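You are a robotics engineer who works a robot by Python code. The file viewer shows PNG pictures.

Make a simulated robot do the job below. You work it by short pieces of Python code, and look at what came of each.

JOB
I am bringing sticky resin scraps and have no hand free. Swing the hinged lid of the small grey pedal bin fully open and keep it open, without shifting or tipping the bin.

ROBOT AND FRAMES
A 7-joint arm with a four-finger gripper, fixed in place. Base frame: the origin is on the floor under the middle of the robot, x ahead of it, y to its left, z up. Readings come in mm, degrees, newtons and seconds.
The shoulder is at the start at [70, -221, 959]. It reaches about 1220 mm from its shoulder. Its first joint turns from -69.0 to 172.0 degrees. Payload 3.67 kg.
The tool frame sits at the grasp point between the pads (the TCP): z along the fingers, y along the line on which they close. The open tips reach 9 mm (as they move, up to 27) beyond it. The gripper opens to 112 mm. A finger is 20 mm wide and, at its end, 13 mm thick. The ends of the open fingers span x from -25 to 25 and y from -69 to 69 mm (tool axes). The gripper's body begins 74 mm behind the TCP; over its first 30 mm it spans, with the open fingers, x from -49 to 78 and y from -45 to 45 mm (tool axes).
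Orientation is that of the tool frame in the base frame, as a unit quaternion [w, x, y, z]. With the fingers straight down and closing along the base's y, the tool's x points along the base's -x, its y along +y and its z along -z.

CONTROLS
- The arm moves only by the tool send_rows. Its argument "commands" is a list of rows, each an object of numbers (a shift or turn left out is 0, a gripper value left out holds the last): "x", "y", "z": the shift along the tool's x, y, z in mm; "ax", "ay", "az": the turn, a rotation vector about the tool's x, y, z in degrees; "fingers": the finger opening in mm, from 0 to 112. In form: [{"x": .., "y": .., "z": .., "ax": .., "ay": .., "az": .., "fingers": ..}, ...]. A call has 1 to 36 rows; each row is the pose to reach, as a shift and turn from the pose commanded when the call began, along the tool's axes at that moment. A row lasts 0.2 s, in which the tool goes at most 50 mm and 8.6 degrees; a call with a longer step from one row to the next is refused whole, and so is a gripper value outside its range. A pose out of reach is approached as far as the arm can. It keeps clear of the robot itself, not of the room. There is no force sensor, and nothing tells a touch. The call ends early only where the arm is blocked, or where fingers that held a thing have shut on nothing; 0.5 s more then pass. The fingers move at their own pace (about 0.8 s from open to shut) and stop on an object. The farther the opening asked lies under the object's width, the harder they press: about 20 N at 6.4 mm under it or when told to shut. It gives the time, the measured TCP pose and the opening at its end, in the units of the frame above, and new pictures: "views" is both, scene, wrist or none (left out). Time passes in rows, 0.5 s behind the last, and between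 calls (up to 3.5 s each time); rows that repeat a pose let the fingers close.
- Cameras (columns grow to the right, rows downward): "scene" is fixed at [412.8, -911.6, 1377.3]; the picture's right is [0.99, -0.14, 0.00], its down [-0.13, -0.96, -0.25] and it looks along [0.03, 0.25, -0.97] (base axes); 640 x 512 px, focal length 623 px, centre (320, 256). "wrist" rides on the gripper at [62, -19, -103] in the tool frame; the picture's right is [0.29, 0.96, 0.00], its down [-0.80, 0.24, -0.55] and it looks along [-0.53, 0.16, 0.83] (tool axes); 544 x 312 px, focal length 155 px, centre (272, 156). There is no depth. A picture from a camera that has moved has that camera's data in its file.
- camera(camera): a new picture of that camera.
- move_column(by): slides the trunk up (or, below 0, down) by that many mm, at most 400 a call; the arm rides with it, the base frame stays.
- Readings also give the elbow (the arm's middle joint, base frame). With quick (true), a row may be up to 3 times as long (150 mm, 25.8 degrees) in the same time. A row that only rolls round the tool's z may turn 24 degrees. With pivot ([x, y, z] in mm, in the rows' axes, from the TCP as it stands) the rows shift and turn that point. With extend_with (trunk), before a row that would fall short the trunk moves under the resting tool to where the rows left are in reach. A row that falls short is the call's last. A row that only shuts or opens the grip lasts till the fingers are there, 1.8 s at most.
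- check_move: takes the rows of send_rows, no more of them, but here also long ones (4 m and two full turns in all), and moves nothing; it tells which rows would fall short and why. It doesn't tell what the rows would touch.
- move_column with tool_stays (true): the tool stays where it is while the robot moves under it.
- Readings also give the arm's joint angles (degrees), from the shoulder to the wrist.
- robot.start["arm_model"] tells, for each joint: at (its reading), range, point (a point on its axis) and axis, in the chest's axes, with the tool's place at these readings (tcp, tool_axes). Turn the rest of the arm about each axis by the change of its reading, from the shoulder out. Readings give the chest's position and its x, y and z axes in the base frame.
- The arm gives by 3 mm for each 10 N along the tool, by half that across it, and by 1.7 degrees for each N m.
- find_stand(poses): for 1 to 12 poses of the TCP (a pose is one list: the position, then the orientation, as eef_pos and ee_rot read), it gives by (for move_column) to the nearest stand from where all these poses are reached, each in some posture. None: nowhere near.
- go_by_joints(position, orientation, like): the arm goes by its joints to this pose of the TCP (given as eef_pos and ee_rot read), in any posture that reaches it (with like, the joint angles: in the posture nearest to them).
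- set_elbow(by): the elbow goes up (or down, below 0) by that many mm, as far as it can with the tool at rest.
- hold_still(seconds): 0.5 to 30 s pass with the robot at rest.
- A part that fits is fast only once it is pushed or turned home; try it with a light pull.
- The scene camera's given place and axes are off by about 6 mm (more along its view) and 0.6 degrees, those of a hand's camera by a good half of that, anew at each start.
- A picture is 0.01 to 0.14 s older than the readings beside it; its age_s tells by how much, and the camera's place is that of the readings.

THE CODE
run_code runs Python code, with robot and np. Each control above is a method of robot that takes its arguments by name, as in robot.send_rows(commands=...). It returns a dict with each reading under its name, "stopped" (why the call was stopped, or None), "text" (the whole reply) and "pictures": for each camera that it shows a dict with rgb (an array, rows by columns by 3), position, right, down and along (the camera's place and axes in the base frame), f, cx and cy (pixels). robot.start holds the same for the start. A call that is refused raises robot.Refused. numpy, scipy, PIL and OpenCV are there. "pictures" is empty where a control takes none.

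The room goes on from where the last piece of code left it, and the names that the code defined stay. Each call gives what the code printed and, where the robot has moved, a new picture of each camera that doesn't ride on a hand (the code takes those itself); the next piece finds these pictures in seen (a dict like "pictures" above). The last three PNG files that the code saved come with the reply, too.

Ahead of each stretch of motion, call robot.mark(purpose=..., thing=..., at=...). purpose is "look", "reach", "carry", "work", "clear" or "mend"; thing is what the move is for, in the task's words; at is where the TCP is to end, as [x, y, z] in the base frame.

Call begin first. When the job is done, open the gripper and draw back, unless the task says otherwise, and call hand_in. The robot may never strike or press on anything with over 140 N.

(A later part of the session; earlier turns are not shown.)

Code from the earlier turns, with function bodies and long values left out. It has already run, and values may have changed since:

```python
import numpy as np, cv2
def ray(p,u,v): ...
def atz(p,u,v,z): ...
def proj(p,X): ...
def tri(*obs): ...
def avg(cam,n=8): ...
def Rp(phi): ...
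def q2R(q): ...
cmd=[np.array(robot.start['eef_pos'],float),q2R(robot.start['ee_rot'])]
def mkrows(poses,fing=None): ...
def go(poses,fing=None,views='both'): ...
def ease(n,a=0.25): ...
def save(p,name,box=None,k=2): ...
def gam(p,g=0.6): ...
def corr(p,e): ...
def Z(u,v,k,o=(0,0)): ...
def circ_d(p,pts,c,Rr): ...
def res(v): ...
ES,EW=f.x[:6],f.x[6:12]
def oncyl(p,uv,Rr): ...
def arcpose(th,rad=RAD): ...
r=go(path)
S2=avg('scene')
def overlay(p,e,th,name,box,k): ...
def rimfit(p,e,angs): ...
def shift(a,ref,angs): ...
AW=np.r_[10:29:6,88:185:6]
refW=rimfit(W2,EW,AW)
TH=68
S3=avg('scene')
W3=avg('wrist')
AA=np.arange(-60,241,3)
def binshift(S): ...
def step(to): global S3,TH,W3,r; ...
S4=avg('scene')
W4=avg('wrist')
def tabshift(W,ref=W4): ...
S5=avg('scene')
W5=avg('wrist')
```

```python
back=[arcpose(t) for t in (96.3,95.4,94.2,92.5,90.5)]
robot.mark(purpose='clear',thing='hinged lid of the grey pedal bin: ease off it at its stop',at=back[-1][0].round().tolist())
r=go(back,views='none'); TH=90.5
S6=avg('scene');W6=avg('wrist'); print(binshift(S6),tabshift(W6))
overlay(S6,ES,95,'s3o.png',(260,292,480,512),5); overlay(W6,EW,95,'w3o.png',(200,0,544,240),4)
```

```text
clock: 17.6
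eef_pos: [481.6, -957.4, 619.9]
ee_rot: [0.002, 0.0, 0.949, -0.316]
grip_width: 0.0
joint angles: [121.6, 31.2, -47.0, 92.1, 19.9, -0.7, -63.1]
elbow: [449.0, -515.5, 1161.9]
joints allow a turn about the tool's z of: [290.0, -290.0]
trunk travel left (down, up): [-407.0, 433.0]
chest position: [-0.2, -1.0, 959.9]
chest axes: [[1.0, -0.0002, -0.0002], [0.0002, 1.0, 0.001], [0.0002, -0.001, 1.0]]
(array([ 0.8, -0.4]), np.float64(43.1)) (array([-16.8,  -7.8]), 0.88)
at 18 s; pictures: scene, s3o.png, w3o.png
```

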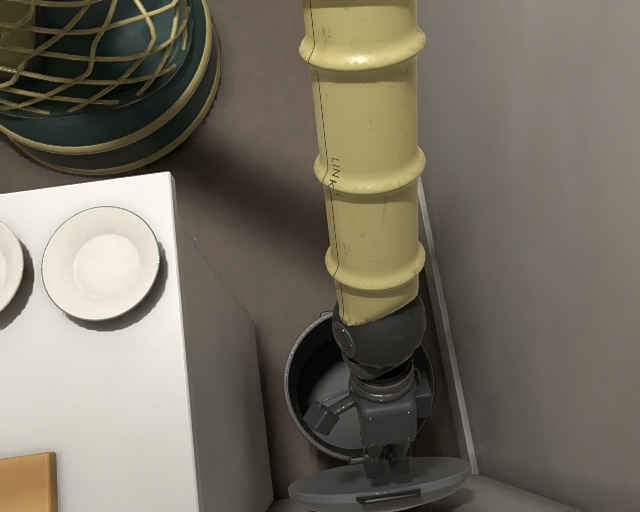

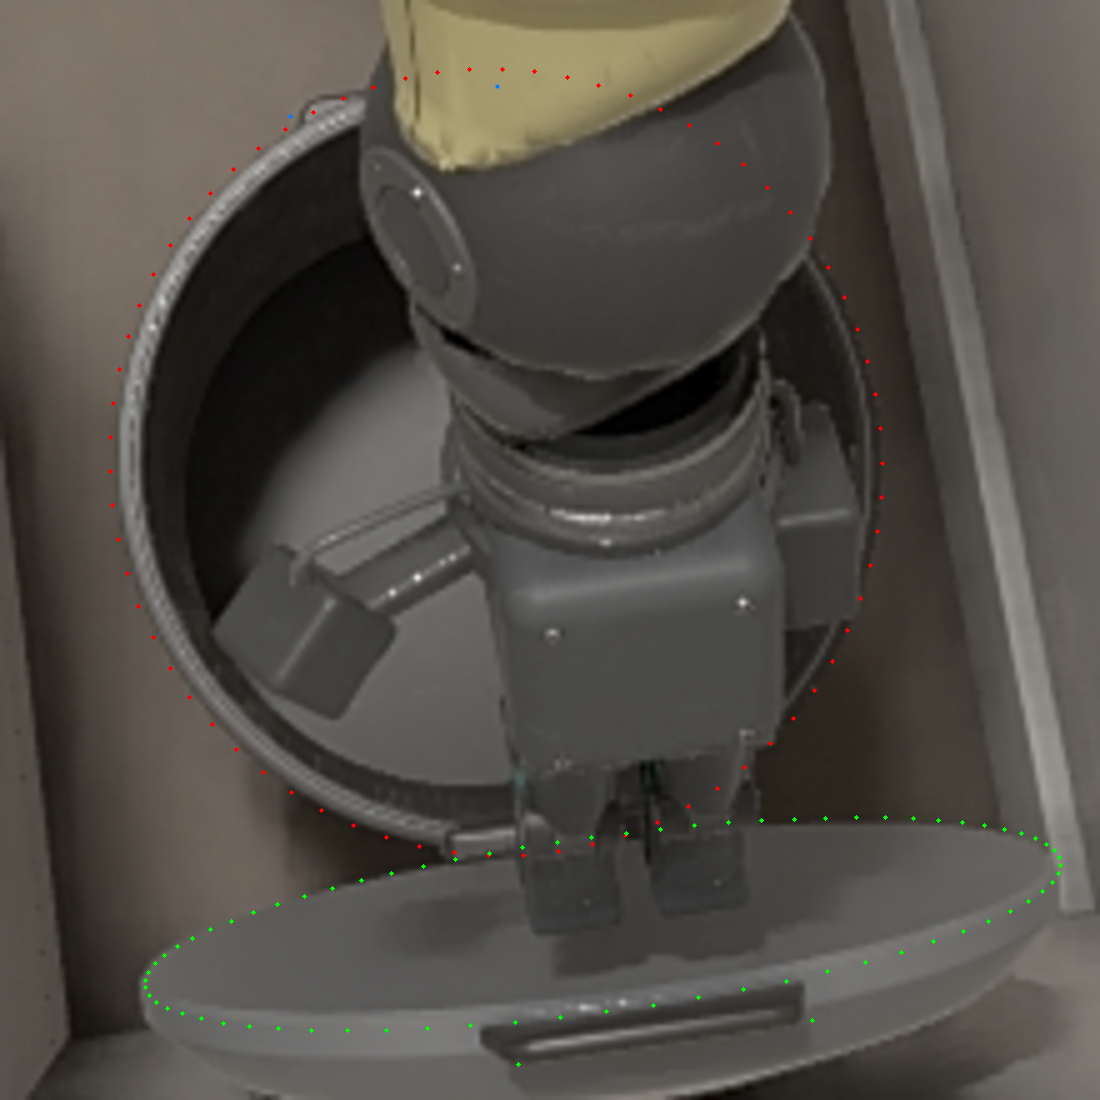

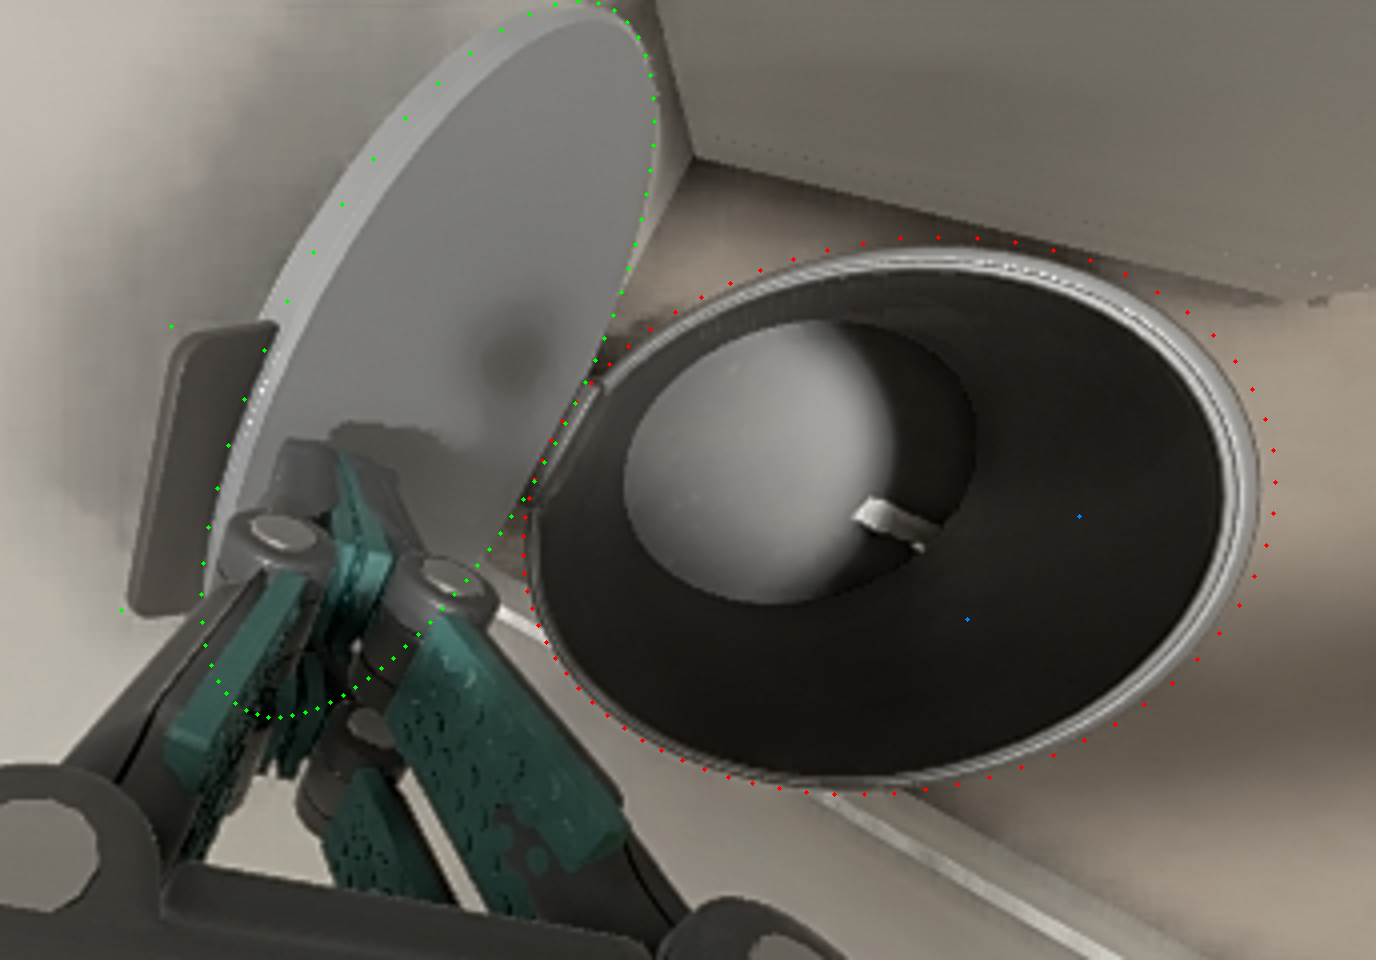

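```python
robot.hold_still(seconds=2)
S7=avg('scene');W7=avg('wrist'); print(binshift(S7),tabshift(W7))
END=np.array([420,-540,800.]); P=cmd[0].copy(); ph0=8+.5*TH
out=[(P+(END-P)*s,Rp(ph0+(75-ph0)*s)) for s in ease(14)]
fing=[0,0,30,60,90]+[112]*9
print(robot.check_move(commands=mkrows(out,fing))['text'])
```

```text
(array([ 0.8, -0.4]), np.float64(43.4)) (array([-17.,  -9.]), 0.89)
every row is in reach
at 20 s; pictures: scene
```

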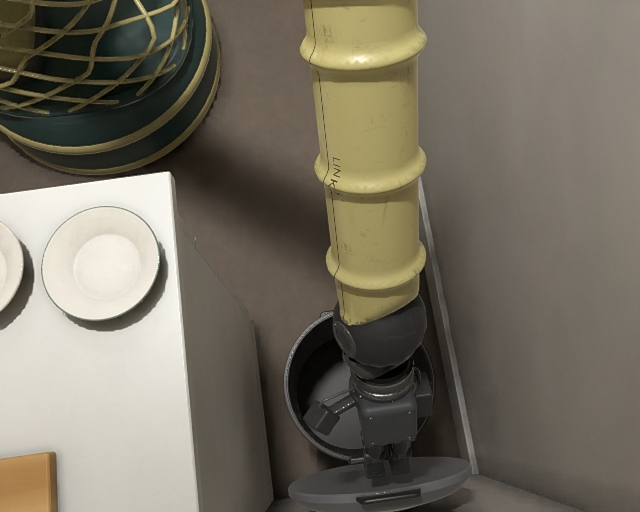

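```python
END=np.array([465,-590,790.])
out=[(P+(END-P)*s,Rp(ph0+(75-ph0)*s)) for s in ease(13)]
fing=[0,0,0,30,60,90]+[112]*7
c=robot.check_move(commands=mkrows(out,fing))['text']; print(c)
assert c.startswith('every row')
robot.mark(purpose='clear',thing='open lid of the grey pedal bin',at=END.tolist())
r=go(out,fing,views='none')
S8=avg('scene');W8=avg('wrist'); print(binshift(S8))
overlay(S8,ES,95,'s3o.png',(260,292,480,512),5); save(W8,'w8.png',None,2)
```

```text
every row is in reach
clock: 22.5
eef_pos: [464.7, -588.6, 791.6]
ee_rot: [-0.001, -0.002, 0.991, -0.131]
grip_width: 112.2
joint angles: [149.0, 1.5, -43.9, 128.2, 25.0, -19.7, -61.6]
elbow: [360.4, -264.7, 1390.3]
joints allow a turn about the tool's z of: [270.0, -190.0]
trunk travel left (down, up): [-407.0, 433.0]
chest position: [-0.8, -0.2, 959.1]
chest axes: [[1.0, 0.0, 0.0], [0.0, 1.0, 0.0004], [0.0, -0.0004, 1.0]]
(array([ 0.8, -0.2]), np.float64(90.1))
at 23 s; pictures: scene, s3o.png, w8.png
```

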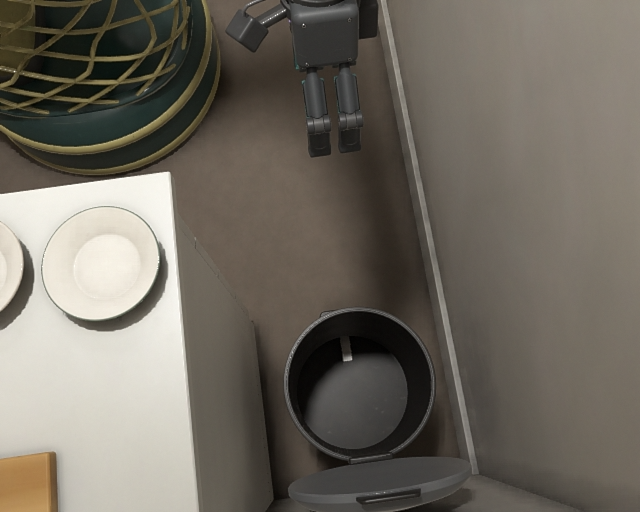

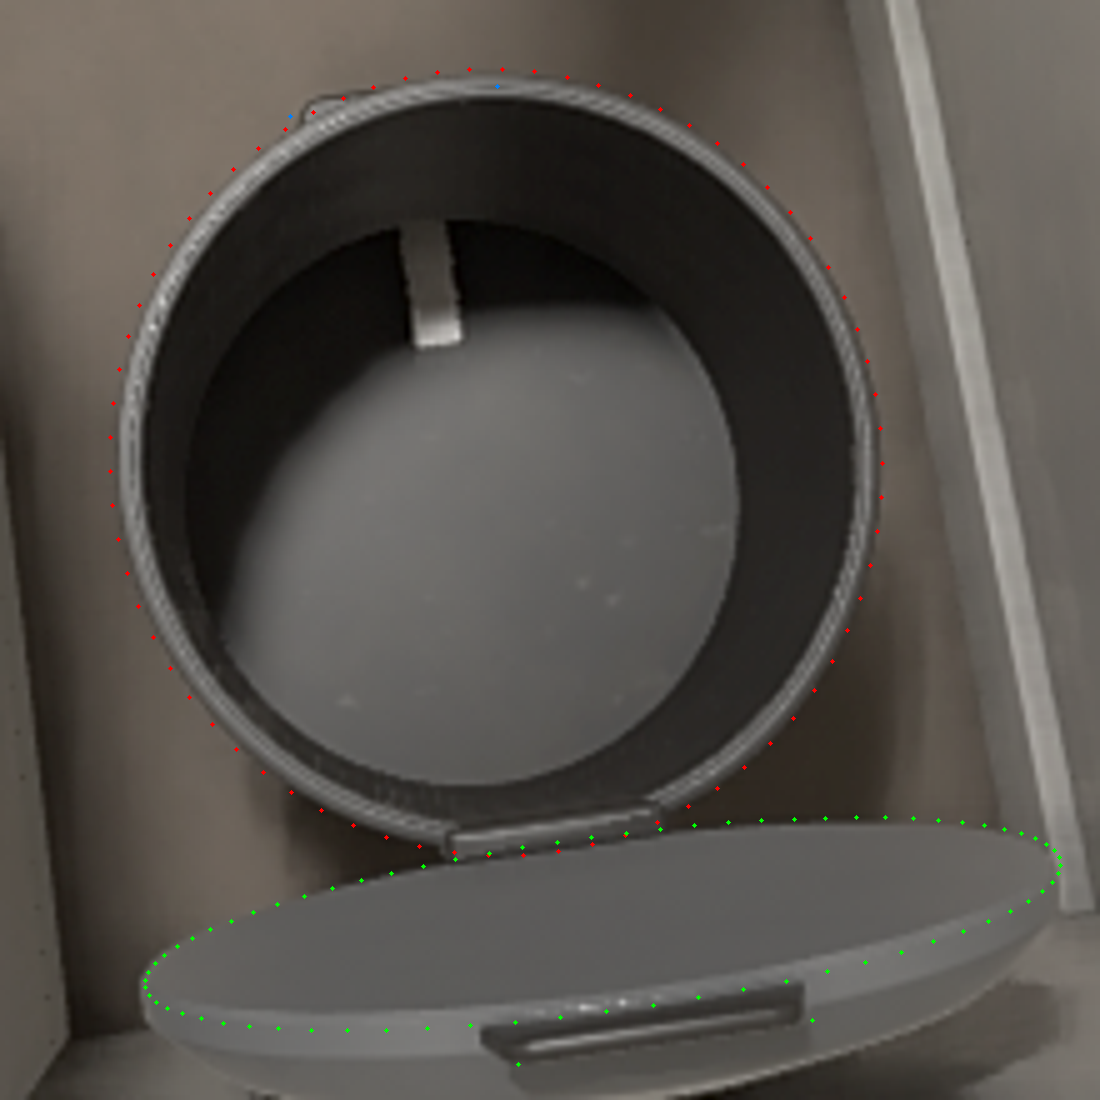

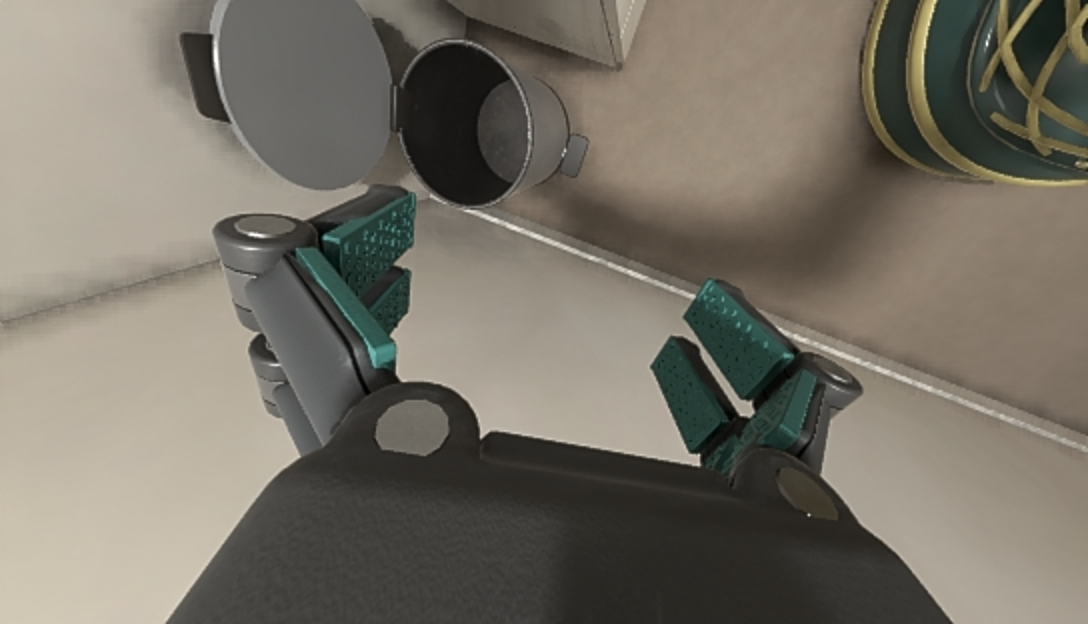

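Request:
hand_in()

```text
Handed in.
```

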